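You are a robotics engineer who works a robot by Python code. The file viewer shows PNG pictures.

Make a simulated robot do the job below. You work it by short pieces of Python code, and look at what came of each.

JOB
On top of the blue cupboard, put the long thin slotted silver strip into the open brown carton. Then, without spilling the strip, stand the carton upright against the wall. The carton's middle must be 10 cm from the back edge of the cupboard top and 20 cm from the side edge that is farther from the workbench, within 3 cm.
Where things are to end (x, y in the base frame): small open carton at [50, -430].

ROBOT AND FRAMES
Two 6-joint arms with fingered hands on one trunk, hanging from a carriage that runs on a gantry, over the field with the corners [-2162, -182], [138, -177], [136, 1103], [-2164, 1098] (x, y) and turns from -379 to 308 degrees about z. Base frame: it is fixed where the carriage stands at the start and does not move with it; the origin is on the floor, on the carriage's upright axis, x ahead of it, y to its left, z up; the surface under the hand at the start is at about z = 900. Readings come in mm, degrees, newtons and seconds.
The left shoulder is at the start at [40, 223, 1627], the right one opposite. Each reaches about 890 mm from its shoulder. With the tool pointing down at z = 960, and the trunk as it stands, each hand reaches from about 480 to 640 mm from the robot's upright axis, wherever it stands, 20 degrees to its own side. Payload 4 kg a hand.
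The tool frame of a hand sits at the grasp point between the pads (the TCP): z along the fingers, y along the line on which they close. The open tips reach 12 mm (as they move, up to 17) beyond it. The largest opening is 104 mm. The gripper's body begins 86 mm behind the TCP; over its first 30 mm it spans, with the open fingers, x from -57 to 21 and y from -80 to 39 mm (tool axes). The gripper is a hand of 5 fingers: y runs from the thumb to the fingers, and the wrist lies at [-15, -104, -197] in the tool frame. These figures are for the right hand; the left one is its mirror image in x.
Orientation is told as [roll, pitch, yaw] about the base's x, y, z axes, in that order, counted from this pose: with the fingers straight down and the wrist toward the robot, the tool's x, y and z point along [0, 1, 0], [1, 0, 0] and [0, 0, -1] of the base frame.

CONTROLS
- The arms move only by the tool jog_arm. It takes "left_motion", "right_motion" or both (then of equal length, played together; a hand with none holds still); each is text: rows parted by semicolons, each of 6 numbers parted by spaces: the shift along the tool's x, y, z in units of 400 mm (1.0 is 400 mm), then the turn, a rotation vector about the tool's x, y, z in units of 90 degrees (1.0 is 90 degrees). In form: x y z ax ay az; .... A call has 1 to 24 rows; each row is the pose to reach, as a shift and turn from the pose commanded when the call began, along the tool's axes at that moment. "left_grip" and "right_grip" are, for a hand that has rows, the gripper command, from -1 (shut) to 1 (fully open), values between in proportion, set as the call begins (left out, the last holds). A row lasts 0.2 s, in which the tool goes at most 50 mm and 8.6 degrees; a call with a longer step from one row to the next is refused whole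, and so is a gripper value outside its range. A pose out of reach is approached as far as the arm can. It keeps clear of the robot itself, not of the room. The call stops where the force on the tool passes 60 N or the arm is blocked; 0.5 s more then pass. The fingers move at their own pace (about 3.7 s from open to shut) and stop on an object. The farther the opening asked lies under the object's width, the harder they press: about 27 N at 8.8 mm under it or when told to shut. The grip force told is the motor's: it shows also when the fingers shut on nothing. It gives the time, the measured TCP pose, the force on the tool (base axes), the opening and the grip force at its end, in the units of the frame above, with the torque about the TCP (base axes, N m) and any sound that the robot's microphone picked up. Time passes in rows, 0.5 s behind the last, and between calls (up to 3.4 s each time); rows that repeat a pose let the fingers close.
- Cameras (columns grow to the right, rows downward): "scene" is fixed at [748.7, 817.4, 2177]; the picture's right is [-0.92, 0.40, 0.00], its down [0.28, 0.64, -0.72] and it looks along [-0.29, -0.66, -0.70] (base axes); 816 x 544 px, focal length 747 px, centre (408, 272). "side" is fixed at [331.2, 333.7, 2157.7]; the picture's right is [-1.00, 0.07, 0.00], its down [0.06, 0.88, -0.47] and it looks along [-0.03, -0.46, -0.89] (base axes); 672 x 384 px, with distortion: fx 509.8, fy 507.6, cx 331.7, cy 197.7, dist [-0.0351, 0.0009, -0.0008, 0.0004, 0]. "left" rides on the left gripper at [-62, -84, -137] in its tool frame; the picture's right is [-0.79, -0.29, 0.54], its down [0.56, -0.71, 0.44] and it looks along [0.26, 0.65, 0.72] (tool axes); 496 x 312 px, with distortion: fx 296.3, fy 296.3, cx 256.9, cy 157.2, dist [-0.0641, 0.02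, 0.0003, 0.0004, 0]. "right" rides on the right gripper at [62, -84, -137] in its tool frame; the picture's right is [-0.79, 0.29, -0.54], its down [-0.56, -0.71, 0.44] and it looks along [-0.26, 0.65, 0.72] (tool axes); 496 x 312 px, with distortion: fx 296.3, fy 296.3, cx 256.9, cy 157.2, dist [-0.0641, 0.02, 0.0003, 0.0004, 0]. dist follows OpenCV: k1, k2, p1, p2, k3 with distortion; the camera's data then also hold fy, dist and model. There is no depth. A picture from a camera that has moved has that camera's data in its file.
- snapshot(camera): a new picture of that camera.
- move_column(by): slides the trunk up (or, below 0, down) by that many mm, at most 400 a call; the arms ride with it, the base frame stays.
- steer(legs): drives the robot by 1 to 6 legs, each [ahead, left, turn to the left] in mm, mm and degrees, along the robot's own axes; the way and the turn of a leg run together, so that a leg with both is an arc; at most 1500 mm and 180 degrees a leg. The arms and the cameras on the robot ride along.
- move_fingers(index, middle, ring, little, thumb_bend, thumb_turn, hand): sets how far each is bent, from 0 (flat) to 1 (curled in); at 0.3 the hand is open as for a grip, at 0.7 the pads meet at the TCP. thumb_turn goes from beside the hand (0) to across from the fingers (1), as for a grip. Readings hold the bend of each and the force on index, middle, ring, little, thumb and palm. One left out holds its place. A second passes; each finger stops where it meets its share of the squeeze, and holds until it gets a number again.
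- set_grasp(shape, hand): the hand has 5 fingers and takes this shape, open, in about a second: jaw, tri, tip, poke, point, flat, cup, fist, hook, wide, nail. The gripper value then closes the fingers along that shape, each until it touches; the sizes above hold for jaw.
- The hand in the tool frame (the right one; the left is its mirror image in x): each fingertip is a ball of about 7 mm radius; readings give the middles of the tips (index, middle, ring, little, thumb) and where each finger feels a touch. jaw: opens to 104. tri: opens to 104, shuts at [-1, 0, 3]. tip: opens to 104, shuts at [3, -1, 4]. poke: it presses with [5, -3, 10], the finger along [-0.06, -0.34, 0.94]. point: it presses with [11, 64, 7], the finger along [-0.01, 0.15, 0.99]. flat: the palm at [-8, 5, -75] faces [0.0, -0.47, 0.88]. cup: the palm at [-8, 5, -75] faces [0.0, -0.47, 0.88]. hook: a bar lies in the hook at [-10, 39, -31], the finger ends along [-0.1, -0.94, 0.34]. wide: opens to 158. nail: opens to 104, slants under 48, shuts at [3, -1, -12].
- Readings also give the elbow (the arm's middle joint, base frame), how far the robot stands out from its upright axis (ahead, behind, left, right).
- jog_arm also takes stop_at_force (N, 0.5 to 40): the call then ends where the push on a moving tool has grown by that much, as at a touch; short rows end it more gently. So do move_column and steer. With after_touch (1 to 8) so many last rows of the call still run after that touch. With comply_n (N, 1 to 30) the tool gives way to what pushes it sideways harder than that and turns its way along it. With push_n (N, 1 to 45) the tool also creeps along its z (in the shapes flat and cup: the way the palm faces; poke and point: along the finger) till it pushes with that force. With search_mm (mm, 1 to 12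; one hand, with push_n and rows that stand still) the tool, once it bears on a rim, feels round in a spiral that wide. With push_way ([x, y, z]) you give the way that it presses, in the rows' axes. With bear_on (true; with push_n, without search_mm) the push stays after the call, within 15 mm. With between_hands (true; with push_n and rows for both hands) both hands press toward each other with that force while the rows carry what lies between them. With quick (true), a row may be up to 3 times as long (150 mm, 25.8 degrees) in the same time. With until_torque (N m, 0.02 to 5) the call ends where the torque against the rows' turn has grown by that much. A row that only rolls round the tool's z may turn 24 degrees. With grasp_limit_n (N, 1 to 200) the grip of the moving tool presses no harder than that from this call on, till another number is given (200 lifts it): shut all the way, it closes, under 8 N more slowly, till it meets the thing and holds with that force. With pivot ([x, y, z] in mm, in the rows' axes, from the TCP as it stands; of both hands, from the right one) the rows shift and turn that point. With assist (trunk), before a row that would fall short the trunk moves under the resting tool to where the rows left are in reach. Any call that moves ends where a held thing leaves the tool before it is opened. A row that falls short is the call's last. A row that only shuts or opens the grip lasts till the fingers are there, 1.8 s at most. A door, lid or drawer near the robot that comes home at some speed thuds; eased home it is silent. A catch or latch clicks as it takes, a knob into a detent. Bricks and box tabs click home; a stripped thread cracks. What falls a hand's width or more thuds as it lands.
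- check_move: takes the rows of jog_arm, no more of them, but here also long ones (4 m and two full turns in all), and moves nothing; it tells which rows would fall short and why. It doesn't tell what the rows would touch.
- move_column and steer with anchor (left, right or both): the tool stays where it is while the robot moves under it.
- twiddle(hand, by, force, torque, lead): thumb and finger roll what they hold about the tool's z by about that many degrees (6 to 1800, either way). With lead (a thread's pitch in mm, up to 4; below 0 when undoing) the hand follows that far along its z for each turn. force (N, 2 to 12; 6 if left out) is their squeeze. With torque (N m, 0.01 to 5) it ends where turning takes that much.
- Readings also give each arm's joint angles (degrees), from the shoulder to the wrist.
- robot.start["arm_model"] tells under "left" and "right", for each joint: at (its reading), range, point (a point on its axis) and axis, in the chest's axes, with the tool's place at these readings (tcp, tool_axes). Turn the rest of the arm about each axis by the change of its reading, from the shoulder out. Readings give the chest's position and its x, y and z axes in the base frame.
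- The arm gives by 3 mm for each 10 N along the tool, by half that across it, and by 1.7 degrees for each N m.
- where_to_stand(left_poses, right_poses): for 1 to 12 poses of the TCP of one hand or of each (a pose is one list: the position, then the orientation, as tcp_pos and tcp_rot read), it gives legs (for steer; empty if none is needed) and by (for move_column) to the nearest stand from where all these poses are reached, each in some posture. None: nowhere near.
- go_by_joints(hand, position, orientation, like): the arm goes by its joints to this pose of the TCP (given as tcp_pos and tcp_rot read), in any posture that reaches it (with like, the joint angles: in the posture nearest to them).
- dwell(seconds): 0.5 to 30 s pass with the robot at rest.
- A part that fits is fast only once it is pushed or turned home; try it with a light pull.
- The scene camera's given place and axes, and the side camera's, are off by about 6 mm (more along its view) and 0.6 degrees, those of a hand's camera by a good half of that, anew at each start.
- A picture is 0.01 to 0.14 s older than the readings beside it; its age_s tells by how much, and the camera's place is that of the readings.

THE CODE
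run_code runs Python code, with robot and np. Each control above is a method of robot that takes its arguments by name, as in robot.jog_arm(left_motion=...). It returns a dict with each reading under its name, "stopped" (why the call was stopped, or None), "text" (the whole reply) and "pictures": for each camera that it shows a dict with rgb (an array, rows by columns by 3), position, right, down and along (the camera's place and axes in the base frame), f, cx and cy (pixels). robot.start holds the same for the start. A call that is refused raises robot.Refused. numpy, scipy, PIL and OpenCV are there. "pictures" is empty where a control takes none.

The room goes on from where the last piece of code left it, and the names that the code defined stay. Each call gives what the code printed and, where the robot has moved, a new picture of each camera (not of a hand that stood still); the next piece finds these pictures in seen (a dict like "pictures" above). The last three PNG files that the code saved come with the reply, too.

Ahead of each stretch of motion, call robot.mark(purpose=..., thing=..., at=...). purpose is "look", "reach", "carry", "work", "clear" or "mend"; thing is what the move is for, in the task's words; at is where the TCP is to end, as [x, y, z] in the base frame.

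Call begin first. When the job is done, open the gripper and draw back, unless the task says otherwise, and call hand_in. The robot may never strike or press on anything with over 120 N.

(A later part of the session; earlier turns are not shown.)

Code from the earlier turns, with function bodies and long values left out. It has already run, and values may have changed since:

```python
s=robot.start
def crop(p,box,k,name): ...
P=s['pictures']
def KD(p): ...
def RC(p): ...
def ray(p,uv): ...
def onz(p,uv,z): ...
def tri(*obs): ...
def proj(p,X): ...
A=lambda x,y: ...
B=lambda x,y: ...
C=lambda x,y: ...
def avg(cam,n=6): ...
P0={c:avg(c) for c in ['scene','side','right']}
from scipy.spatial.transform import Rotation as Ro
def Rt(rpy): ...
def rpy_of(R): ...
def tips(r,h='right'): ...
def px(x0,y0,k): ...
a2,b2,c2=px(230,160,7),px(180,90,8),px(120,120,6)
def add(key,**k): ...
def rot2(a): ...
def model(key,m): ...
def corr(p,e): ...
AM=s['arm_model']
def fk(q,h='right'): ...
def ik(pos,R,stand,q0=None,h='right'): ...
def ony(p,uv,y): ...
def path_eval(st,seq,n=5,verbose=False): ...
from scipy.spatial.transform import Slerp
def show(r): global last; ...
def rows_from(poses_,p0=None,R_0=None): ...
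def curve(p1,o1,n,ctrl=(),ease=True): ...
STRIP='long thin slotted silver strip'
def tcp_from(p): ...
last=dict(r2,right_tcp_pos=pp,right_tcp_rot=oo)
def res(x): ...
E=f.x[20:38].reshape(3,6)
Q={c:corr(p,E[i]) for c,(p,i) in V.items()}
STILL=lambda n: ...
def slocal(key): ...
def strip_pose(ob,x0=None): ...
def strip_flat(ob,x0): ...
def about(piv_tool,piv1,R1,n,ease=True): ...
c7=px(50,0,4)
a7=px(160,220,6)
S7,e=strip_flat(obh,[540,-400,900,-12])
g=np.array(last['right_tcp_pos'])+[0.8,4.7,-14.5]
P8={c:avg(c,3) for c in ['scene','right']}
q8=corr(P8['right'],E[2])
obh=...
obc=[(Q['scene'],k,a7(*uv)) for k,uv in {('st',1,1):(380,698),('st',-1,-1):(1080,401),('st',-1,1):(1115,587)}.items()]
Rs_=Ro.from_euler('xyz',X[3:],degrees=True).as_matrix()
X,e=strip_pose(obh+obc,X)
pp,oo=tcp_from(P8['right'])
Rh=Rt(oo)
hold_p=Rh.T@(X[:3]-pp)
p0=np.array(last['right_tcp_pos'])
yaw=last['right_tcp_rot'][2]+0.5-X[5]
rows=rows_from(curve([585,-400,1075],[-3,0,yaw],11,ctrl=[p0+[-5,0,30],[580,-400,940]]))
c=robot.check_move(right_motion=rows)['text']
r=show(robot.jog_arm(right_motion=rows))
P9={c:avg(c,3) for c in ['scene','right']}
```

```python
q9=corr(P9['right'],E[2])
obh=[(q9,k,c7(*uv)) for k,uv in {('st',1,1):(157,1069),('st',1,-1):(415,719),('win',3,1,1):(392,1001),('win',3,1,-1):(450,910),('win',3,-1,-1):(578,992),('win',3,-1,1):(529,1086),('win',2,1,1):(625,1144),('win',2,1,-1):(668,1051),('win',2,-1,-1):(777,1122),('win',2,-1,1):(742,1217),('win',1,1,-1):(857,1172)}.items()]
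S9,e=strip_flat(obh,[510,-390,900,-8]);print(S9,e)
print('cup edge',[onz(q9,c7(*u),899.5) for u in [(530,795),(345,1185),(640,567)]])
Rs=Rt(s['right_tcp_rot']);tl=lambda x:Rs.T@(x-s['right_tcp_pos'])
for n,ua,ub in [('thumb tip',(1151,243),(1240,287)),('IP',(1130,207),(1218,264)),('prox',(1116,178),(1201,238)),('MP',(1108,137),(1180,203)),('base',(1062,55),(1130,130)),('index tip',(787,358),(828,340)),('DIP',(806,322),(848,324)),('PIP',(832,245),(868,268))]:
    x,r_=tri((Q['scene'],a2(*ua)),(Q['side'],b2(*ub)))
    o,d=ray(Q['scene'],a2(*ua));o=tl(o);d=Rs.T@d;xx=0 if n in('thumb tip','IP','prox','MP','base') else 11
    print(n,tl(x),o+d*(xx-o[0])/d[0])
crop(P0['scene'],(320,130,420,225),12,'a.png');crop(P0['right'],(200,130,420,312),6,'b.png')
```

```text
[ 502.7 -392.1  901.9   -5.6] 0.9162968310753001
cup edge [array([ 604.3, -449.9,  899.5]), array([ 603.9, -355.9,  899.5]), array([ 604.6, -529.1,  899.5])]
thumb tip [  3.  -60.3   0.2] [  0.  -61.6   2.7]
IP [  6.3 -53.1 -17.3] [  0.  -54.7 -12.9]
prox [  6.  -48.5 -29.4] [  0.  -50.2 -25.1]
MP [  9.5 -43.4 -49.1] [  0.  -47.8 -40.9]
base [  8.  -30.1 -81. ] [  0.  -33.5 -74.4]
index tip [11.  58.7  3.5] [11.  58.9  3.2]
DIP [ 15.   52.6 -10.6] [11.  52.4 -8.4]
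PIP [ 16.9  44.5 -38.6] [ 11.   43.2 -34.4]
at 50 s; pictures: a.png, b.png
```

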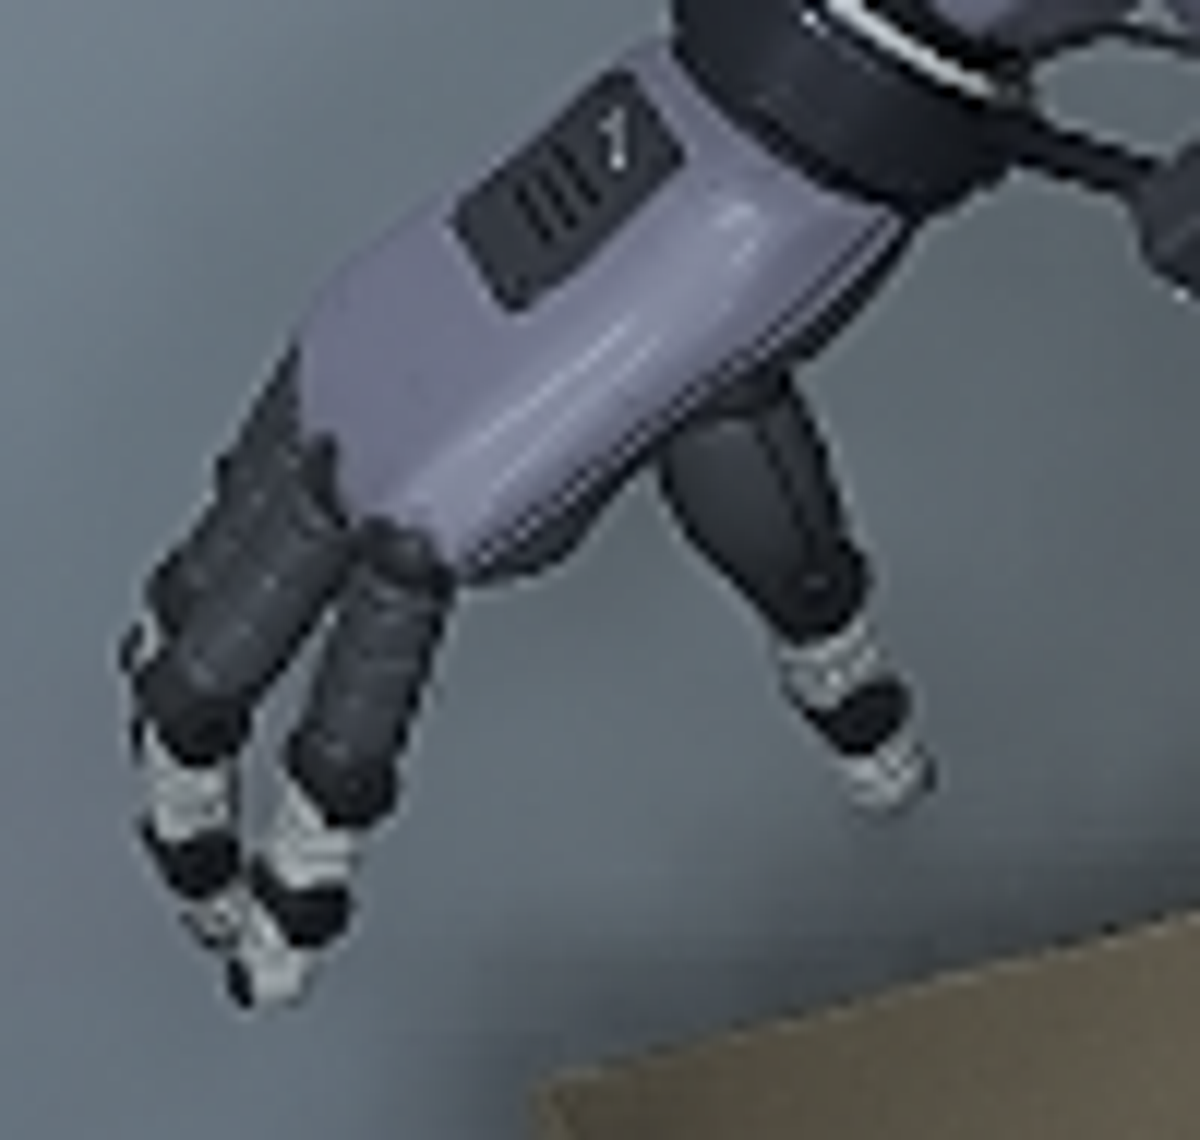

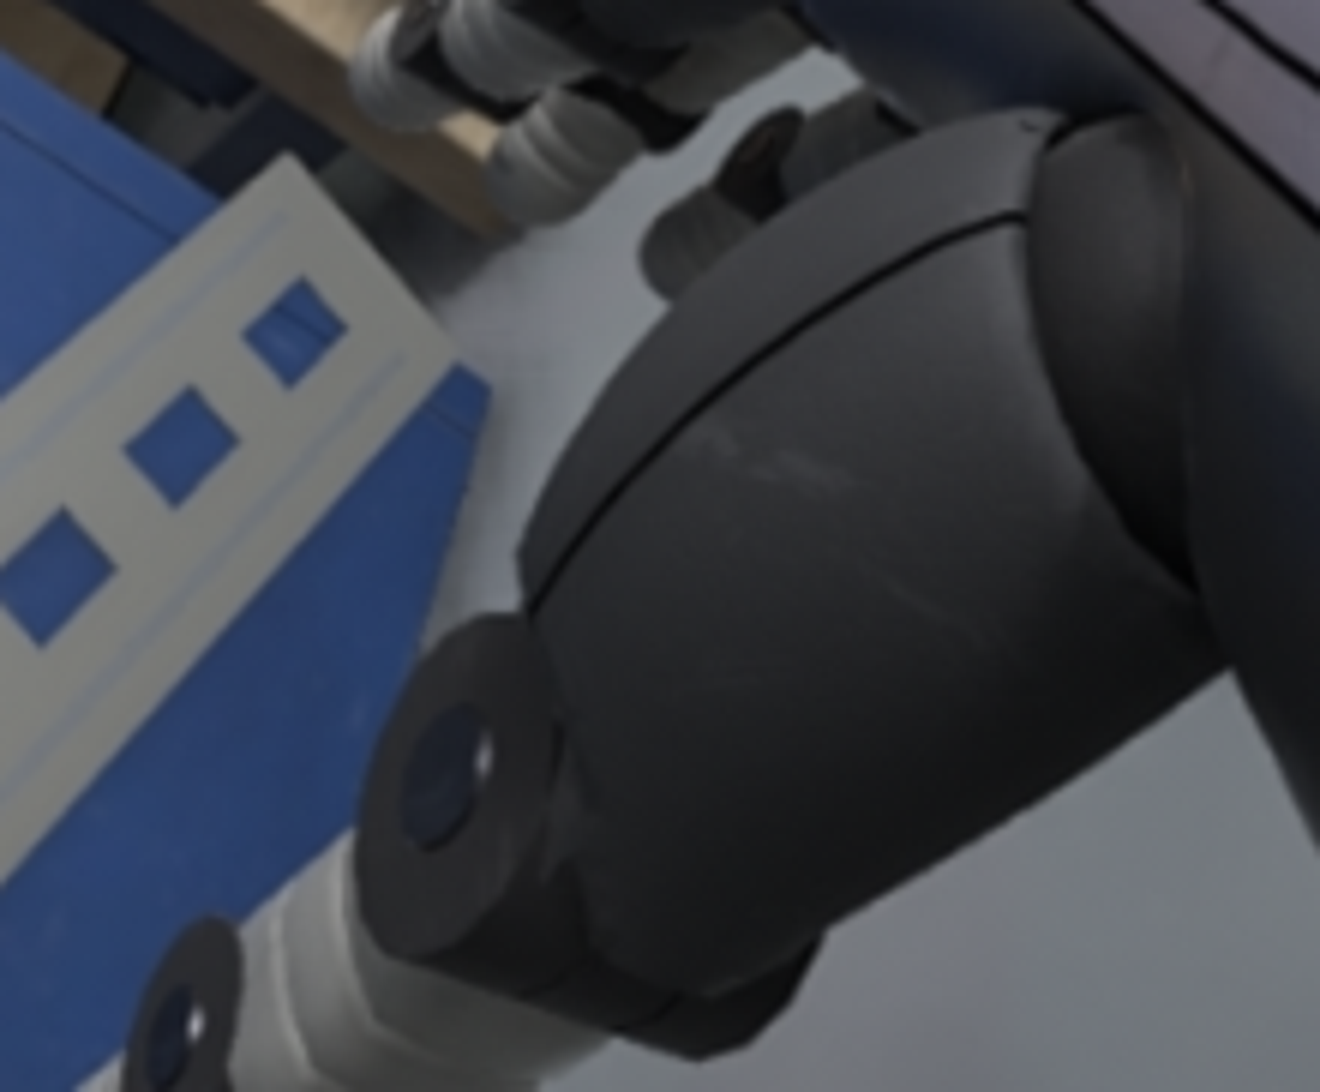

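```python
pl=P['left']
print('bench front edge',[onz(pl,u,899) for u in [(322,5),(400,58),(490,122)]])
def Rp(phi,yaw=-90): return Rt([0,0,yaw])@Ro.from_euler('x',-(90-phi),degrees=True).as_matrix()
print(Rp(20))
def peval(st,seq,n=2,verbose=False):
    q=np.array(last['right_joint angles']);out=[];rg=np.array(AM['right']['range'])
    for j,((p0,Ra),(p1,Rb)) in enumerate(zip(seq[:-1],seq[1:])):
        sl=Slerp([0,1],Ro.from_matrix([Ra,Rb]))
        for t in np.linspace(0,1,n)[(1 if j else 0):]:
            q,e,pt=ik(np.array(p0)*(1-t)+np.array(p1)*t,sl(t).as_matrix(),st,q)
            if e>2 and not verbose: return None
            m=np.minimum(q-rg[:,0],rg[:,1]-q);m[3]=min(q[3]-15,144-q[3])
            out.append([np.delete(m,2).min(),pt[3][1],pt[3][2],abs(q[5])])
        if verbose: print('  ',p1,q,round(e,1),'elbow',pt[3],'wrist',pt[5])
    return np.array(out).min(0)
D=Rt([0,0,-90])
def mkseq(xe,phi): return [([510,-300,880],D),([xe+8,-10,880],D),([xe,-15,925],Rp(phi)),([xe,-74,901],Rp(phi)),([xe-50,-200,1080],Rp(60)),([147,-403,1125],Rp(80)),([147,-403,978],D),([147,-311,1010],D),([52,-350,1010],D)]
R=[]
for xe in (300,400):
 for x in (-100,0,100):
  for y in (200,280,360):
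    for z in (1330,1380,1430):
      for h in (0,-15,-30):
        a=peval((x,y,z,h),mkseq(xe,25))
        if a is not None: R.append((xe,x,y,z,h,*a))
R=np.array(R);print(R[np.argsort(-R[:,5])][:25] if len(R) else 'none')
```

```text
bench front edge [array([1286.1,  190.4,  899. ]), array([953.9, 170.9, 899. ]), array([734. , 158.7, 899. ])]
[[ 1.   0.   0. ]
 [ 0.  -0.3 -0.9]
 [ 0.   0.9 -0.3]]
none
at 50 s; pictures: none, as the robot has not moved
```

```python
print(peval((102,-1,1502,0),mkseq(450,25)[:2],4,True))
print(peval((50,330,1380,0),mkseq(400,25),4,True))
R=[]
for xe in (400,480):
 for x in (-50,30,100):
  for y in (220,280,340,400):
    for z in (1300,1350,1400,1450):
        a=peval((x,y,z,0),mkseq(xe,25)[:4]+[([xe,-150,1125],Rp(90))],3)
        if a is not None: R.append((xe,x,y,z,*a))
R=np.array(R);print(R[np.argsort(-R[:,4])][:20] if len(R) else 'none')
```

```text
[458, -10, 880] [ 36.3 -23.    0.    2.  -39.1 -72.2 131.9] 119.6 elbow [ 354.   -89.6 1264.7] wrist [ 549.4  -13.9 1032.6]
[ -13.  -170.  1165.2   72.2]
   [408, -10, 880] [ -5.4  -6.9   0.  101.5 -44.  -94.   85.3] 0.0 elbow [  87.9  148.1 1037.1] wrist [ 393.    94.5 1077.2]
   [400, -15, 925] [  -2.7  -10.     0.    62.3 -109.4 -100.6  118.7] 0.0 elbow [ 104.   166.8 1040.1] wrist [385.  207.9 913.7]
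   [400, -74, 901] [  -1.4   -3.3    0.    57.4 -102.8  -98.4  123.1] 0.0 elbow [ 111.8  126.9 1035.8] wrist [385.  148.9 889.7]
   [350, -200, 1080] [ -13.2   28.4    0.   123.9  -42.3 -110.9   80.1] 0.0 elbow [  50.2  -56.8 1078.5] wrist [ 335.   -10.9 1198.6]
   [147, -403, 1125] [ -54.5   75.4    0.   110.1    8.  -113.5  138.6] 177.3 elbow [  37. -226. 1305.] wrist [ 276.4 -174.1 1103.2]
   [147, -403, 978] [-66.   76.3   0.   97.5  12.6 -71.4 145.3] 109.7 elbow [  28.  -227.3 1319.2] wrist [ 208.3 -245.1 1058.1]
   [147, -311, 1010] [-66.   67.2   0.  122.8  -0.8 -99.6 146.7] 113.3 elbow [ -19.7 -210.1 1298. ] wrist [ 195.6 -102.9 1092.3]
   [52, -350, 1010] [-66.   57.9   0.  111.5  -6.5 -96.5 141.6] 150.9 elbow [ -64.8 -184.4 1277.9] wrist [ 148.  -140.1 1048.8]
[   0.  -227.6 1035.8   71.4]
[[ 480.   100.   400.  1350.     9.6 -166.9 1005.9   75.6]
 [ 480.   100.   400.  1300.     1.5 -166.4  955.2   82.9]
 [ 400.   100.   340.  1450.     0.2 -195.4 1105.6   65.8]
 [ 480.   100.   400.  1450.     0.1  -74.4 1106.6   55.3]
 [ 400.    30.   400.  1400.     0.  -136.1 1055.4   54.5]]
at 50 s; pictures: none, as the robot has not moved
```

```python
R=[]
for xe in (400,480):
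 for yw in (-90,-75):
  for x in (60,130):
   for y in (280,330,380):
    for z in (1360,1400,1450,1500):
      for h in (0,-15):
        sq=[([510,-300,880],D),([xe+8,-10,880],D),([xe,-20,915],Rp(20,yw)),([xe,-73,901],Rp(20,yw)),([xe,-110,990],Rp(55,yw)),([xe,-160,1115],Rp(90,yw))]
        a=peval((x,y,z,h),sq,3)
        if a is not None: R.append((xe,yw,x,y,z,h,*a))
R=np.array(R)
for yw in(-90,-75):
    r_=R[R[:,1]==yw];print(r_[np.argsort(-r_[:,6])][:14])
for st in [(-200,0,1500,0),(-200,50,1450,0),(-150,100,1450,-15),(-150,100,1400,-15),(-100,150,1400,-15)]:
    print(st,peval(st,[([147,-403,1115],D),([147,-403,1115],D),([147,-403,978],D),([147,-311,1010],D),([52,-350,1010],D)],2,True))
```

```text
[[ 480.   -90.   130.   330.  1400.     0.     7.  -230.6 1054.8   77.6]
 [ 400.   -90.    60.   330.  1400.     0.     5.7 -236.4 1055.4   73.6]
 [ 400.   -90.    60.   380.  1450.     0.     4.1 -152.6 1105.1   52.2]
 [ 480.   -90.    60.   380.  1360.   -15.     1.9   -0.8 1037.6   62.6]
 [ 480.   -90.   130.   330.  1360.     0.     1.6 -236.2 1014.6   83.8]
 [ 400.   -90.   130.   380.  1450.   -15.     0.9    1.7 1105.3   53.1]
 [ 400.   -90.   130.   330.  1450.   -15.     0.5  -19.3 1107.3   61.7]
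 [ 480.   -90.    60.   330.  1360.   -15.     0.4  -22.7 1041.    71.3]
 [ 400.   -90.    60.   330.  1360.     0.     0.  -233.7 1014.9   80.8]
 [ 480.   -90.   130.   380.  1400.   -15.     0.    -1.7 1060.7   65.2]
 [ 480.   -90.   130.   380.  1450.     0.    -1.1 -125.2 1104.8   62. ]]
[[ 400.   -75.   130.   380.  1450.   -15.     8.2  -14.3 1104.8   53.1]
 [ 400.   -75.    60.   330.  1450.     0.     6.1 -164.5 1105.6   63.1]
 [ 480.   -75.    60.   380.  1360.   -15.     5.2   -0.8 1021.5   62.6]
 [ 400.   -75.   130.   330.  1450.   -15.     4.9  -19.3 1106.    57. ]
 [ 480.   -75.   130.   330.  1450.     0.     4.4 -142.8 1106.3   68.8]
 [ 480.   -75.   130.   380.  1400.   -15.     3.6   -1.7 1055.4   61.7]
 [ 480.   -75.    60.   380.  1400.     0.     2.9  -91.3 1056.3   66.1]
 [ 480.   -75.    60.   330.  1400.   -15.     2.6  -21.3 1065.3   62.5]
 [ 480.   -75.   130.   330.  1400.   -15.     1.7  -23.9 1059.7   60.2]
 [ 400.   -75.    60.   330.  1400.   -15.     1.6  -21.3 1058.5   59.8]
 [ 480.   -75.    60.   330.  1360.   -15.     0.4  -22.7 1025.7   63.8]
 [ 400.   -75.   130.   380.  1400.   -15.     0.   -42.2 1056.2   61.3]
 [ 480.   -75.   130.   380.  1450.   -15.    -1.     1.7 1105.2   53.1]
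 [ 480.   -75.   130.   330.  1450.   -15.    -1.8  -19.3 1108.2   59.2]]
   [147, -403, 1115] [  -1.5    7.2    0.   119.6  -33.1 -114.2   75.3] 0.0 elbow [-138.7 -265.9 1157.9] wrist [ 132.  -298.5 1312.2]
   [147, -403, 978] [ -7.9   4.6   0.  100.1 -32.5 -92.2  89.3] 0.0 elbow [-177.  -250.5 1156.1] wrist [ 132.  -298.5 1175.2]
   [147, -311, 1010] [ -7.  -12.8   0.  104.  -49.8 -93.5  83.5] 0.0 elbow [-171.  -146.8 1163.3] wrist [ 132.  -206.5 1207.2]
   [52, -350, 1010] [-23.2  -7.    0.  118.2 -43.4 -91.8  84.5] 0.0 elbow [-267.  -181.3 1174.2] wrist [  37.  -245.5 1207.2]
(-200, 0, 1500, 0) [   0.8 -265.9 1156.1   91.8]
   [147, -403, 1115] [  -3.6   19.9    0.   125.   -23.6 -115.    79.2] 25.2 elbow [-150.2 -290.  1125.1] wrist [ 116.8 -285.2 1290.6]
   [147, -403, 978] [  -7.8   15.7    0.   107.6  -21.8 -100.1   88.3] 0.0 elbow [-175.3 -265.9 1117.7] wrist [ 132.  -298.5 1175.2]
   [147, -311, 1010] [  -4.8   -3.5    0.   112.5  -41.8 -103.2   78.1] 0.0 elbow [-158.4 -152.1 1105.2] wrist [ 132.  -206.5 1207.2]
   [52, -350, 1010] [ -22.6    7.2    0.   127.1  -31.4 -103.9   84.9] 0.0 elbow [-263.5 -216.  1123.3] wrist [  37.  -245.5 1207.2]
(-200, 50, 1450, 0) [   0.  -290.  1105.2  100.1]
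   [147, -403, 1115] [  10.     9.7    0.   116.7  -28.3 -113.    59.8] 0.0 elbow [ -98.4 -204.5 1121.2] wrist [ 132.  -298.5 1312.2]
   [147, -403, 978] [  0.4   6.9   0.  100.9 -28.7 -90.9  72.4] 0.0 elbow [-148.2 -174.3 1108.7] wrist [ 132.  -298.5 1175.2]
   [147, -311, 1010] [ -1.5 -10.7   0.  108.8 -46.  -92.9  65.2] 0.0 elbow [-131.8  -69.9 1111.2] wrist [ 132.  -206.5 1207.2]
   [52, -350, 1010] [-15.9   3.2   0.  122.8 -32.8 -95.8  69.5] 0.0 elbow [-237.  -127.7 1111.3] wrist [  37.  -245.5 1207.2]
(-150, 100, 1450, -15) [   2.  -204.5 1108.7   90.9]
   [147, -403, 1115] [  13.9    7.9    0.   119.8  -34.1 -115.    53.5] 15.5 elbow [ -73.9 -200.1 1076.4] wrist [ 129.4 -285.3 1298.7]
   [147, -403, 978] [  2.7   7.9   0.  107.8 -28.1 -99.   68. ] 0.0 elbow [-136.5 -183.3 1061. ] wrist [ 132.  -298.5 1175.2]
   [147, -311, 1010] [  2.2 -11.8   0.  114.7 -48.  -99.5  58.4] 0.0 elbow [-109.1  -69.1 1064.6] wrist [ 132.  -206.5 1207.2]
   [52, -350, 1010] [ -12.2    4.     0.   129.7  -33.1 -104.8   63.9] 0.0 elbow [-216.6 -137.8 1058.1] wrist [  37.  -245.5 1207.2]
(-150, 100, 1400, -15) [   0.  -200.1 1058.1   99. ]
   [147, -403, 1115] [  -4.8   49.3    0.   132.8   15.7 -115.    91.6] 17.1 elbow [-175.5 -330.7 1173.9] wrist [ 110.6 -310.6 1311.6]
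   [147, -403, 978] [ -5.6  23.3   0.  113.  -13.2 -99.   76.1] 0.0 elbow [-155.1 -207.2 1082.6] wrist [ 132.  -298.5 1175.2]
   [147, -311, 1010] [  -4.     3.1    0.   122.2  -33.8 -104.8   62.7] 0.0 elbow [-118.1  -95.1 1055.1] wrist [ 132.  -206.5 1207.2]
   [52, -350, 1010] [ -26.5   31.1    0.   135.6   -9.8 -105.2   87.5] 0.0 elbow [-266.  -220.3 1122.8] wrist [  37.  -245.5 1207.2]
(-100, 150, 1400, -15) [   0.  -330.7 1055.1   99. ]
at 50 s; pictures: none, as the robot has not moved
```

```python
Rx=lambda a:Ro.from_euler('x',a,degrees=True).as_matrix()
Ry=lambda a:Ro.from_euler('y',a,degrees=True).as_matrix()
Rz=lambda a:Ro.from_euler('z',a,degrees=True).as_matrix()
yw=-78;G=Rp(20,yw);G2=Rz(6)@G
R=[]
for xe in (440,490):
  for x in (60,100,130):
   for y in (280,330,380):
    for z in (1380,1410,1440):
        sq=[([510,-300,880],D),([xe+8,-10,880],D),([xe-10,-20,915],G),([xe,-73,901],G),([xe,-110,1075],G2)]
        a=peval((x,y,z,0),sq,3)
        if a is not None: R.append((xe,x,y,z,*a))
R=np.array(R);print(R[np.argsort(-R[:,4])][:10])
R=[]
for x in (-280,-230,-180):
  for y in (-20,30,80):
    for z in (1380,1410,1440):
        sq=[([147,-390,1075],G2),([147,-420,1075],Rx(30)@G2),([147,-430,968],Rx(50)@G2),([147,-400,1055],Ry(-12)@D),([147,-311,1055],Ry(-12)@D),([147,-311,1005],Ry(-12)@D),([52,-350,1005],Ry(-12)@D)]
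        a=peval((x,y,z,0),sq,3)
        if a is not None: R.append((x,y,z,*a))
R=np.array(R);print(R[np.argsort(-R[:,3])][:10])
```

```text
[[ 490.   130.   380.  1440.    18.2  -39.  1094.8   64. ]
 [ 440.   100.   380.  1440.    18.   -26.9 1094.7   61.7]
 [ 490.   100.   380.  1410.    17.9  -39.2 1065.9   68. ]
 [ 440.   130.   380.  1440.    17.8  -39.  1095.1   64. ]
 [ 490.    60.   380.  1380.    17.8  -32.6 1038.    70.2]
 [ 440.    60.   380.  1410.    17.8  -22.  1065.2   63.8]
 [ 490.   130.   380.  1410.    17.6  -53.1 1064.7   69.6]
 [ 440.   100.   380.  1410.    17.4  -39.2 1064.9   68. ]
 [ 490.   100.   380.  1380.    17.3  -52.1 1034.8   73.5]
 [ 440.    60.   380.  1380.    17.2  -32.6 1034.7   70.2]]
[[-280.    80.  1440.    12.  -276.5 1097.    70.6]
 [-280.    30.  1440.    12.  -263.3 1094.8   71.7]
 [-230.    30.  1440.    10.2 -278.6 1095.    72.2]
 [-230.    80.  1440.    10.2 -307.4 1095.2   71.8]
 [-180.    30.  1440.     9.6 -298.2 1097.5   72. ]
 [-180.    80.  1440.     9.6 -351.3 1098.4   72.3]
 [-280.    30.  1410.     7.1 -268.3 1064.7   73. ]
 [-280.    80.  1410.     7.1 -285.8 1068.3   73.7]
 [-230.    30.  1410.     4.8 -286.  1066.1   73.2]
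 [-230.    80.  1410.     4.7 -322.8 1065.2   75.4]]
at 50 s; pictures: none, as the robot has not moved
```

```python
print('pedestal foot',onz(P['left'],(188,75),0),'top',onz(P['left'],(85,35),1000))
ped=onz(P['left'],(188,75),0);assert np.linalg.norm(ped[:2]-[750,800])>600
og=[0,0,-93];tip=np.r_[S9[:2]+rot2(S9[3])@[5,-22],0];g=tip-Rt(og)@[-9.6,106.7,0];g[2]=903;print(g)
robot.mark(purpose='mend',thing=STRIP,at=[float(g[0]),float(g[1]),886])
show(robot.set_grasp(shape='flat',hand='right'))
show(robot.move_column(by=-62))
show(robot.jog_arm(right_motion=rows_from(curve(g,og,7))))
show(robot.steer(legs=[[0,360,0]],anchor='right'))
print(tips(last))
```

```text
pedestal foot [3233.6 1219.     0. ] top [2661.6 1307.8 1000. ]
[ 520.7 -308.4  903. ]
stopped: None
  time 50.7
  right_tcp_pos [586.9, -398.6, 1028.3]
  right_tcp_rot [-2.4, -0.4, -93.3]
  right_force [0.7, -1.0, -0.3]
  right_moment [-0.07, 0.01, -0.01]
  right_opening 96.0
  right_finger_force 0.2
  right_finger forces [0.1, 0.0, 0.0, 0.0, 0.1, 0.0]
  right_fingertips [[15.4, 92.8, -22.0], [-10.1, 103.2, -15.7], [-34.5, 93.9, -20.4], [-58.3, 67.7, -29.6], [45.7, 53.6, -44.9]]
  right_joint angles [18.6, 2.8, 0.0, 77.2, -34.9, -98.2, 87.1]
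  right_elbow [279.4, -239.5, 1185.5]
  chest position [102.2, -0.9, 1501.7]
  robot x, y, heading [101.6, 1.1, 0.1]
stopped: None
  time 52.0
  right_tcp_pos [585.8, -398.8, 966.4]
  right_tcp_rot [-2.4, -0.4, -93.3]
  right_force [-0.5, 0.5, -0.1]
  right_moment [0.0, -0.01, -0.01]
  right_opening 96.0
  right_finger_force 0.0
  right_finger forces [0.0, 0.0, 0.0, 0.0, 0.0, 0.0]
  right_fingertips [[14.9, 95.9, -24.2], [-9.5, 105.9, -18.3], [-35.9, 98.2, -24.2], [-59.0, 75.4, -37.1], [40.2, 56.1, -46.9]]
  right_joint angles [18.6, 2.8, 0.0, 77.2, -34.9, -98.2, 87.2]
  right_elbow [280.2, -235.8, 1122.0]
  chest position [101.5, -0.8, 1440.0]
  robot x, y, heading [101.6, 1.1, 0.1]
stopped: None
  time 53.9
  right_tcp_pos [521.8, -308.0, 904.0]
  right_tcp_rot [-0.1, 0.0, -92.8]
  right_force [0.7, 0.7, 0.2]
  right_moment [0.01, 0.01, 0.01]
  right_opening 96.0
  right_finger_force 0.0
  right_finger forces [0.0, 0.0, 0.1, 0.0, 0.0, 0.1]
  right_fingertips [[14.9, 95.9, -24.2], [-9.5, 105.9, -18.3], [-35.9, 98.2, -24.2], [-59.0, 75.4, -37.1], [40.2, 56.1, -46.9]]
  right_joint angles [5.1, -9.6, 0.0, 82.4, -46.3, -90.6, 94.8]
  right_elbow [201.6, -165.1, 1104.2]
  chest position [101.4, -0.9, 1440.0]
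  robot x, y, heading [101.6, 1.1, 0.1]
  * right joints allow a turn about the tool's z of [40.0, -210.0]
stopped: None
  time 61.9
  right_tcp_pos [522.6, -300.0, 902.7]
  right_tcp_rot [0.1, 0.1, -92.9]
  right_force [1.1, -0.8, 0.3]
  right_moment [0.0, 0.01, 0.01]
  right_opening 96.0
  right_finger_force 0.1
  right_finger forces [0.0, 0.0, 0.0, 0.0, 0.0, 0.1]
  right_fingertips [[14.9, 95.9, -24.2], [-9.5, 105.9, -18.3], [-35.9, 98.2, -24.2], [-59.0, 75.4, -37.1], [40.2, 56.1, -46.9]]
  right_joint angles [15.0, 32.3, 0.0, 54.9, -6.1, -68.8, 86.7]
  right_elbow [248.0, -40.7, 1168.8]
  chest position [100.0, 367.3, 1441.5]
  robot x, y, heading [102.5, 371.6, 0.0]
[[ 532.6 -396.6  926.8]
 [ 507.7 -405.3  920.8]
 [ 481.7 -396.3  926.7]
 [ 459.8 -372.4  939.6]
 [ 559.8 -358.1  949.6]]
at 62 s; pictures: scene, right, left, side
```

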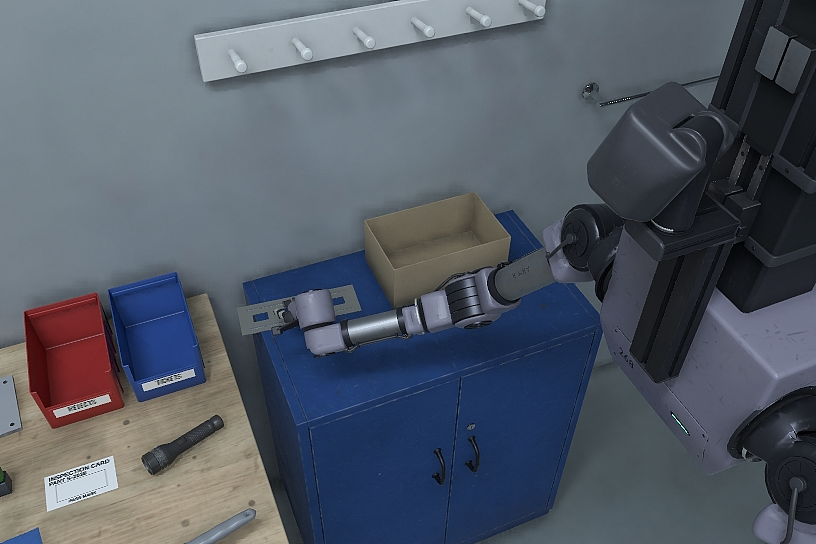

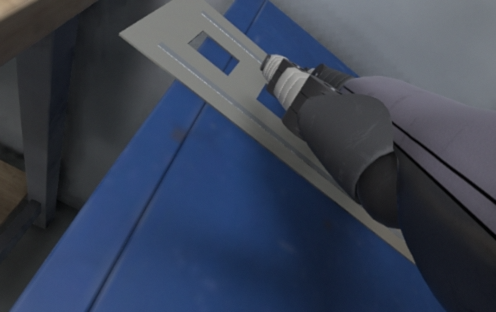

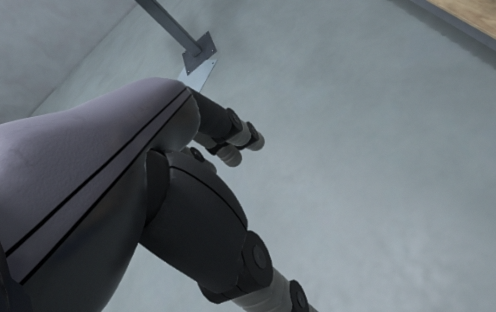

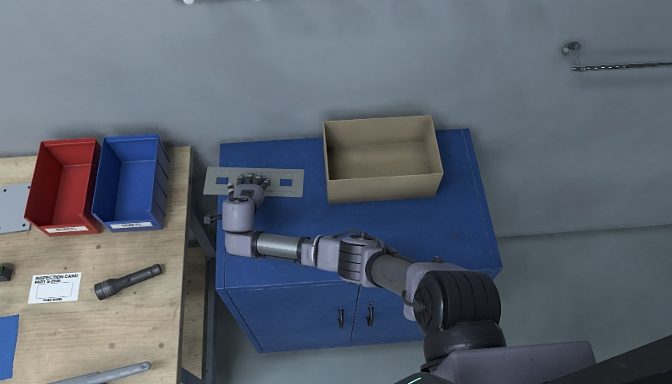

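```python
robot.mark(purpose='reach',thing=STRIP,at=[521,-308,888])
show(robot.jog_arm(right_motion=rows_from(curve([521,-308,890],None,3))))
r=show(robot.jog_arm(right_motion=STILL(4),push_n=6,push_way=[0,0,1]))
if r['right_force'][2]>2.5:
    ft=np.array(last['right_fingertips']);c0=tips(last)[1];print(c0)
    ps=about(ft[1],c0+[-45,285,0],Rz(12)@Rt(last['right_tcp_rot']),20)
    rows=rows_from(ps);c=robot.check_move(right_motion=rows)['text'];assert c.startswith('every row'),c
    robot.mark(purpose='work',thing=STRIP,at=[float(v) for v in ps[-1][0]])
    r=show(robot.jog_arm(right_motion=rows,push_n=6,push_way=[0,0,1]));print(tips(last))
PA={c:avg(c,3) for c in ['scene','right','side']}
crop(PA['right'],(50,0,450,312),4,'c.png');crop(PA['side'],(190,220,370,340),7,'b.png');crop(PA['scene'],(270,330,470,470),6,'a.png')
```

```text
stopped: None
  time 62.9
  right_tcp_pos [518.7, -308.5, 892.1]
  right_tcp_rot [0.1, 0.2, -92.8]
  right_force [-1.0, -0.6, -0.1]
  right_moment [-0.01, -0.01, 0.01]
  right_opening 96.0
  right_finger_force 0.0
  right_finger forces [0.0, 0.0, 0.0, 0.0, 0.1, 0.0]
  right_fingertips [[14.9, 95.9, -24.2], [-9.5, 105.9, -18.3], [-35.9, 98.2, -24.2], [-59.0, 75.4, -37.1], [40.2, 56.1, -46.9]]
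  right_joint angles [16.7, 31.9, 0.0, 49.8, -6.8, -65.1, 86.6]
  right_elbow [255.0, -36.3, 1169.3]
  chest position [100.1, 367.5, 1441.5]
  robot x, y, heading [102.5, 371.7, 0.0]
  * right joints allow a turn about the tool's z of [30.0, -100.0]
stopped: None
  time 64.2
  right_tcp_pos [519.1, -309.1, 885.2]
  right_tcp_rot [0.0, -0.4, -92.8]
  right_force [-0.7, 0.7, 2.6]
  right_moment [-0.28, 0.01, 0.01]
  right_opening 96.0
  right_finger_force 0.0
  right_finger forces [0.0, 2.7, 0.0, 0.0, 0.0, 0.1]
  right_fingertips [[14.9, 95.9, -24.2], [-9.8, 107.9, -21.2], [-35.9, 98.2, -24.2], [-59.0, 75.4, -37.1], [40.2, 56.1, -46.9]]
  right_joint angles [17.2, 31.3, 0.0, 48.0, -8.2, -63.7, 87.3]
  right_elbow [256.3, -33.4, 1170.5]
  chest position [100.2, 367.3, 1441.5]
  robot x, y, heading [102.5, 371.7, 0.0]
  * left_mean force [-0.11, 0.13, -0.08]
  * right_mean force [-0.15, 0.66, 1.94]
  * right_touch [None, [-10.4, 107.5, -15.9], None, None, None]
  * right joints allow a turn about the tool's z of [20.0, -100.0]
[ 504.  -416.2  907.2]
stopped: None
  time 68.7
  right_tcp_pos [453.2, -23.7, 886.6]
  right_tcp_rot [-0.1, -1.5, -80.7]
  right_force [0.0, -0.6, 6.5]
  right_moment [-0.66, -0.07, 0.01]
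  right_opening 96.0
  right_finger_force 0.0
  right_finger forces [0.0, 6.7, 0.0, 0.2, 0.0, 0.1]
  right_fingertips [[14.9, 95.9, -24.2], [-9.4, 106.0, -18.8], [-35.9, 98.2, -24.2], [-59.0, 75.4, -37.1], [40.2, 56.1, -46.9]]
  right_joint angles [-9.8, 2.5, 0.0, 95.0, -36.0, -80.8, 85.9]
  right_elbow [114.7, 131.7, 1099.0]
  chest position [100.3, 367.1, 1441.5]
  robot x, y, heading [102.5, 371.7, 0.0]
  * right_touch [None, [-10.2, 106.2, -13.6], None, None, None]
  * right joints allow a turn about the tool's z of [60.0, -210.0]
[[ 483.3 -115.3  913.3]
 [ 461.  -129.3  908.2]
 [ 433.6 -125.7  913.4]
 [ 407.1 -106.6  925.8]
 [ 501.8  -71.3  934.9]]
at 69 s; pictures: scene, right, side, c.png, b.png, a.png
```

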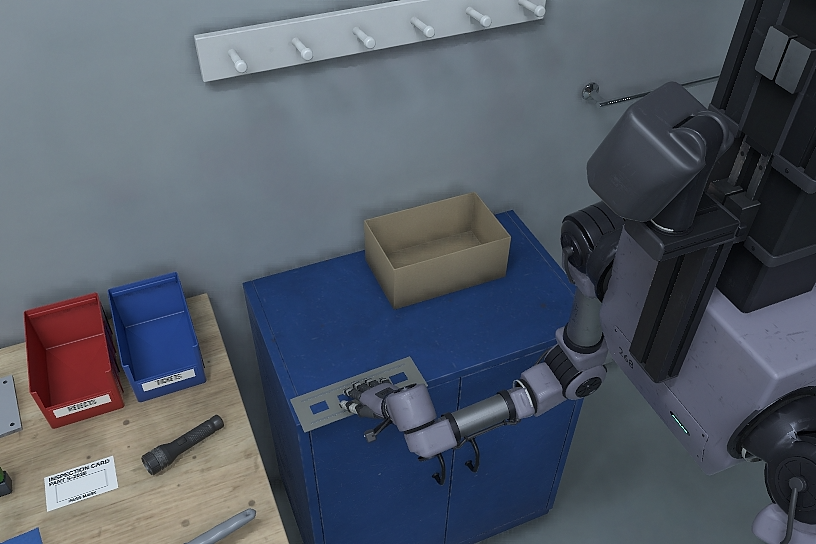

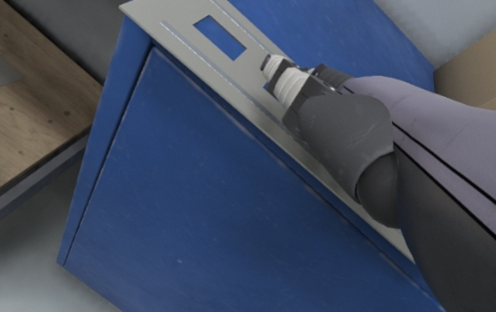

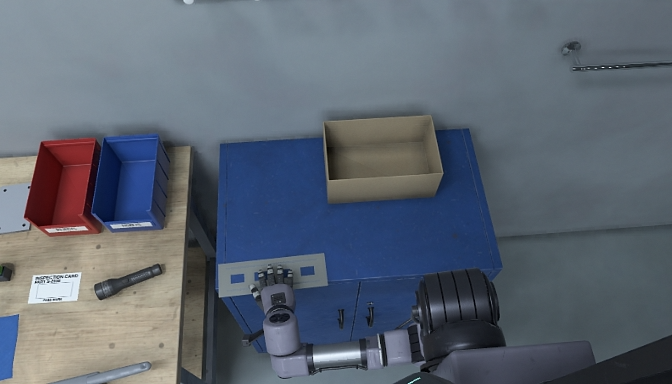

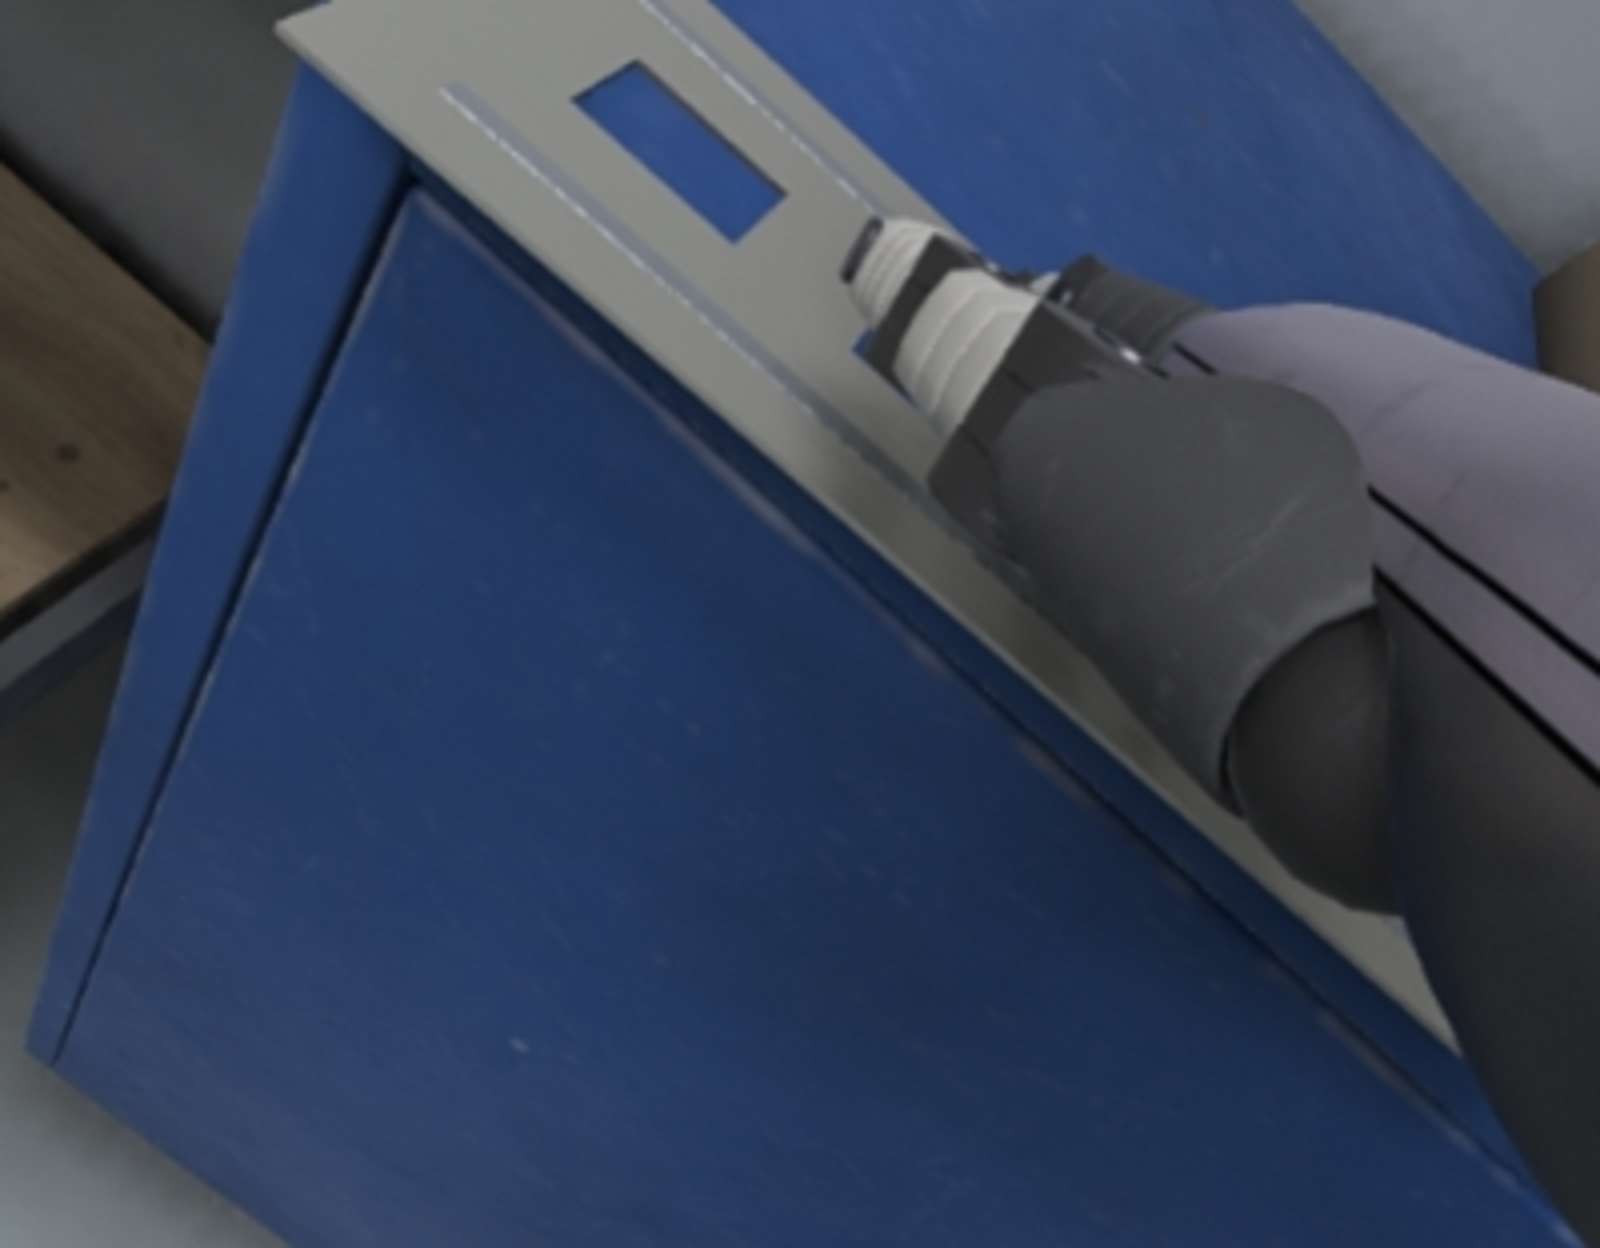

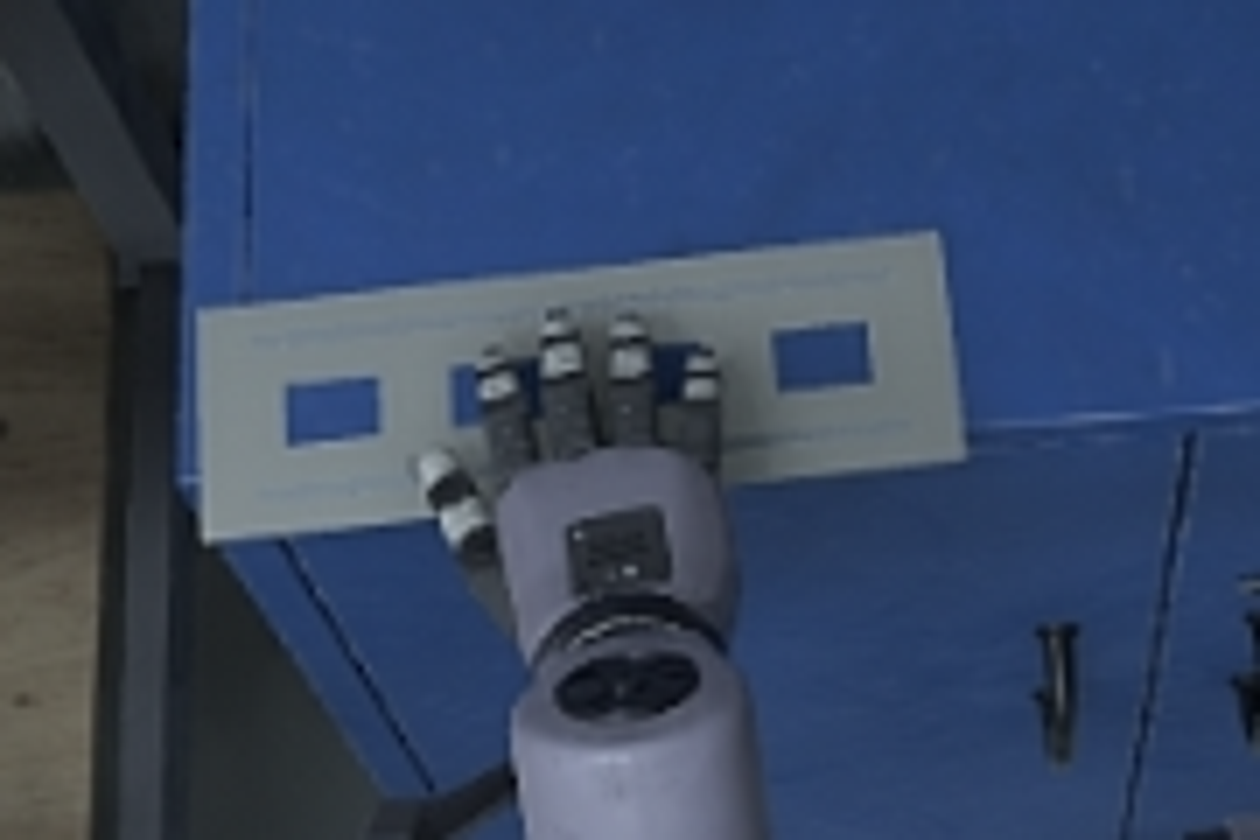

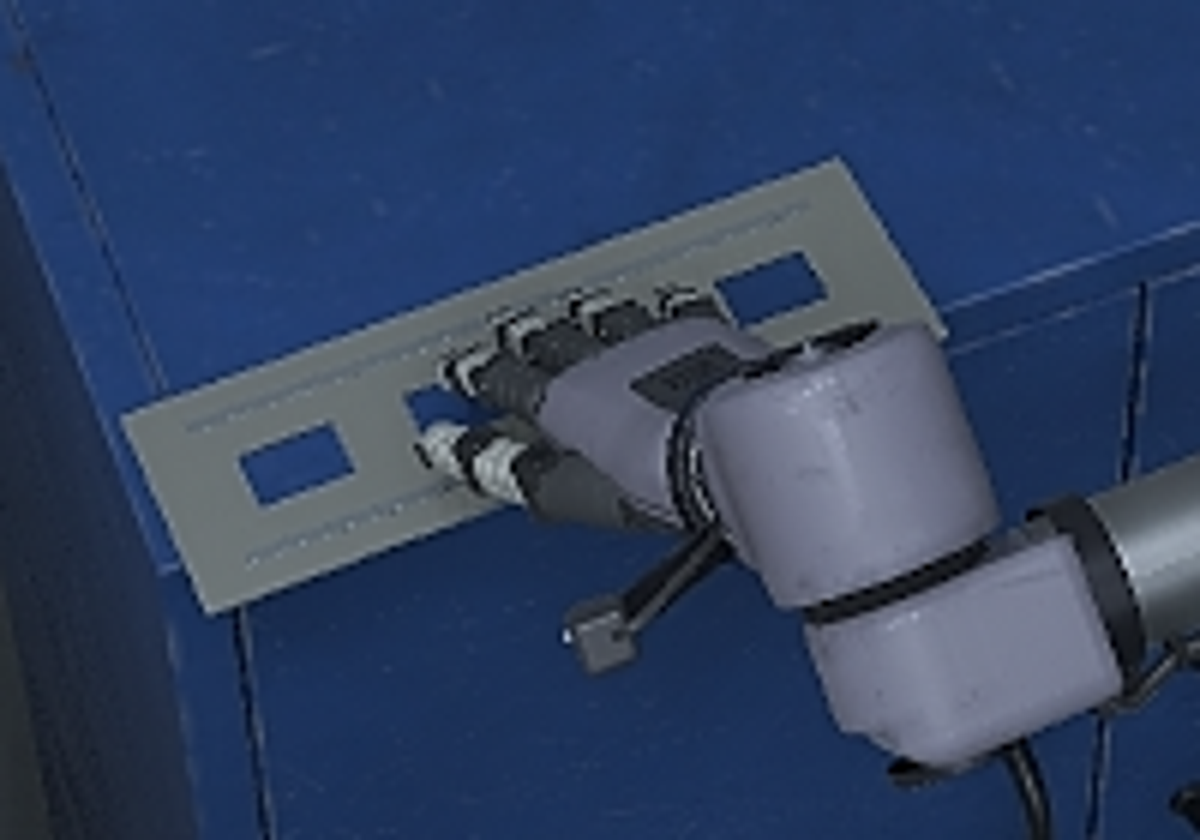

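```python
qa=corr(PA['right'],E[2]);bA=px(190,220,7);aA=px(270,330,6)
obh=[(qa,k,c7(*uv)) for k,uv in {('st',1,1):(275,24),('win',3,1,1):(569,98),('win',3,1,-1):(637,58),('win',3,-1,-1):(789,193),('win',3,-1,1):(736,244),('win',2,1,1):(850,349)}.items()]
obs_=[(Q['side'],k,bA(*uv)) for k,uv in {('st',1,1):(203,545),('st',1,-1):(197,310),('st',-1,-1):(938,231),('st',-1,1):(967,459)}.items()]
obc=[(Q['scene'],k,aA(*uv)) for k,uv in {('st',1,1):(206,617),('st',1,-1):(120,414),('st',-1,-1):(838,156),('st',-1,1):(949,333)}.items()]
print(strip_flat(obh,[450,-110,900,2]),strip_flat(obs_+obc,[450,-110,900,2]))
print('edge',[onz(Q['side'],bA(*u),899.2) for u in [(185,483),(1000,428)]],[onz(Q['scene'],aA(*u),899.2) for u in [(165,571),(950,308)]])
print('strip front',[onz(Q['side'],bA(*u),900.2) for u in [(203,545),(967,459)]],[onz(Q['scene'],aA(*u),900.2) for u in [(206,617),(949,333)]])
print(tcp_from(PA['right']),[onz(qa,c7(*u),900.5) for u in [(275,24),(900,560),(1460,1050)]])
```

```text
(array([ 455.9, -110.1,  900.9,    3.2]), np.float64(0.8840868854887844)) (array([ 453.5, -110.7,  902.2,    2.9]), np.float64(0.5555752855669311))
edge [array([598.1, -82.7, 899.2]), array([299. , -84. , 899.2])] [array([598.2, -83. , 899.2]), array([305.9, -85.7, 899.2])]
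strip front [array([590.5, -58.4, 900.2]), array([311.9, -72.6, 900.2])] [array([590.8, -59.3, 900.2]), array([311.1, -74.8, 900.2])]
(array([453.9, -23.7, 882.5]), array([ -0.1,  -1.3, -81. ])) [array([593.3, -57.6, 900.5]), array([475.2, -63.7, 900.5]), array([339.1, -70.1, 900.5])]
at 69 s; pictures: none, as the robot has not moved
```

```python
p0=np.array(last['right_tcp_pos'])
robot.mark(purpose='work',thing=STRIP,at=[453,-16,886])
show(robot.jog_arm(right_motion=rows_from(curve(p0+[0,8,0],None,3))))
G=Rz(3)@Rp(20,-79)
robot.mark(purpose='reach',thing=STRIP,at=[454,-73,902])
p0=np.array(last['right_tcp_pos']);Ra=Rt(last['right_tcp_rot']);sl=Slerp([0,1],Ro.from_matrix([Ra,G]))
ps=[(p0+[0,-.5,7],Ra),(p0+[0,-1,16],Ra)]
n=11;w=np.r_[.5,np.ones(n-2),.5];w=np.cumsum(w)/w.sum();pa=ps[-1][0];pb=np.array([440,-12,912])
ps+=[(pa+(pb-pa)*t,sl(min(t,1)).as_matrix()) for t in w]
rows=rows_from(ps);c=robot.check_move(right_motion=rows)['text'];assert c.startswith('every row'),c
show(robot.jog_arm(right_motion=rows))
show(robot.set_grasp(shape='tri',hand='right'))
PB={c:avg(c,3) for c in ['scene','right','side']}
crop(PB['right'],(50,0,450,312),4,'c.png');crop(PB['side'],(190,220,370,340),7,'b.png');crop(PB['scene'],(270,330,470,470),6,'a.png')
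```

```text
stopped: None
  time 69.8
  right_tcp_pos [451.7, -17.4, 884.8]
  right_tcp_rot [-0.2, -1.4, -80.9]
  right_force [-0.2, -1.1, 6.1]
  right_moment [-0.61, -0.05, 0.0]
  right_opening 96.0
  right_finger_force 0.1
  right_finger forces [0.0, 6.2, 0.0, 0.1, 0.0, 0.1]
  right_fingertips [[14.9, 95.9, -24.2], [-9.4, 106.0, -18.8], [-35.9, 98.2, -24.2], [-59.0, 75.4, -37.1], [40.2, 56.1, -46.9]]
  right_joint angles [-9.8, 1.2, 0.0, 95.1, -37.2, -80.9, 85.8]
  right_elbow [113.3, 139.7, 1097.7]
  chest position [100.3, 367.0, 1441.5]
  robot x, y, heading [102.5, 371.7, 0.0]
  * right_touch [None, [-9.4, 106.0, -13.3], None, None, None]
  * right joints allow a turn about the tool's z of [60.0, -210.0]
stopped: None
  time 72.8
  right_tcp_pos [440.7, -9.7, 908.0]
  right_tcp_rot [0.6, -68.8, -76.6]
  right_force [0.7, -0.5, 1.4]
  right_moment [0.0, 0.0, 0.0]
  right_opening 96.0
  right_finger_force 0.0
  right_finger forces [0.0, 0.0, 0.1, 0.0, 0.0, 0.0]
  right_fingertips [[14.9, 95.9, -24.2], [-10.9, 106.0, -20.3], [-35.9, 98.2, -24.2], [-59.0, 75.4, -37.1], [40.2, 56.1, -46.9]]
  right_joint angles [-4.0, -3.3, 0.0, 45.3, -113.1, -95.1, 139.4]
  right_elbow [148.2, 168.0, 1095.2]
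  chest position [100.1, 367.5, 1441.5]
  robot x, y, heading [102.5, 371.7, 0.0]
  * right joints allow a turn about the tool's z of [30.0, -100.0]
stopped: None
  time 73.7
  right_tcp_pos [440.4, -9.6, 907.5]
  right_tcp_rot [0.5, -68.6, -76.5]
  right_force [-0.7, 0.2, 0.4]
  right_moment [0.01, -0.04, 0.02]
  right_opening 97.6
  right_finger_force 0.0
  right_finger forces [0.1, 0.0, 0.0, 0.0, 0.0, 0.0]
  right_fingertips [[10.5, 60.2, 2.2], [-10.5, 63.1, 4.5], [-25.8, -7.0, -51.1], [-41.8, -8.4, -54.9], [9.5, -51.8, 3.7]]
  right_joint angles [-4.0, -3.4, 0.0, 45.4, -113.0, -95.0, 139.3]
  right_elbow [150.2, 164.4, 1094.2]
  chest position [100.1, 367.5, 1441.5]
  robot x, y, heading [102.5, 371.7, 0.0]
at 74 s; pictures: scene, right, side, c.png, b.png, a.png
```

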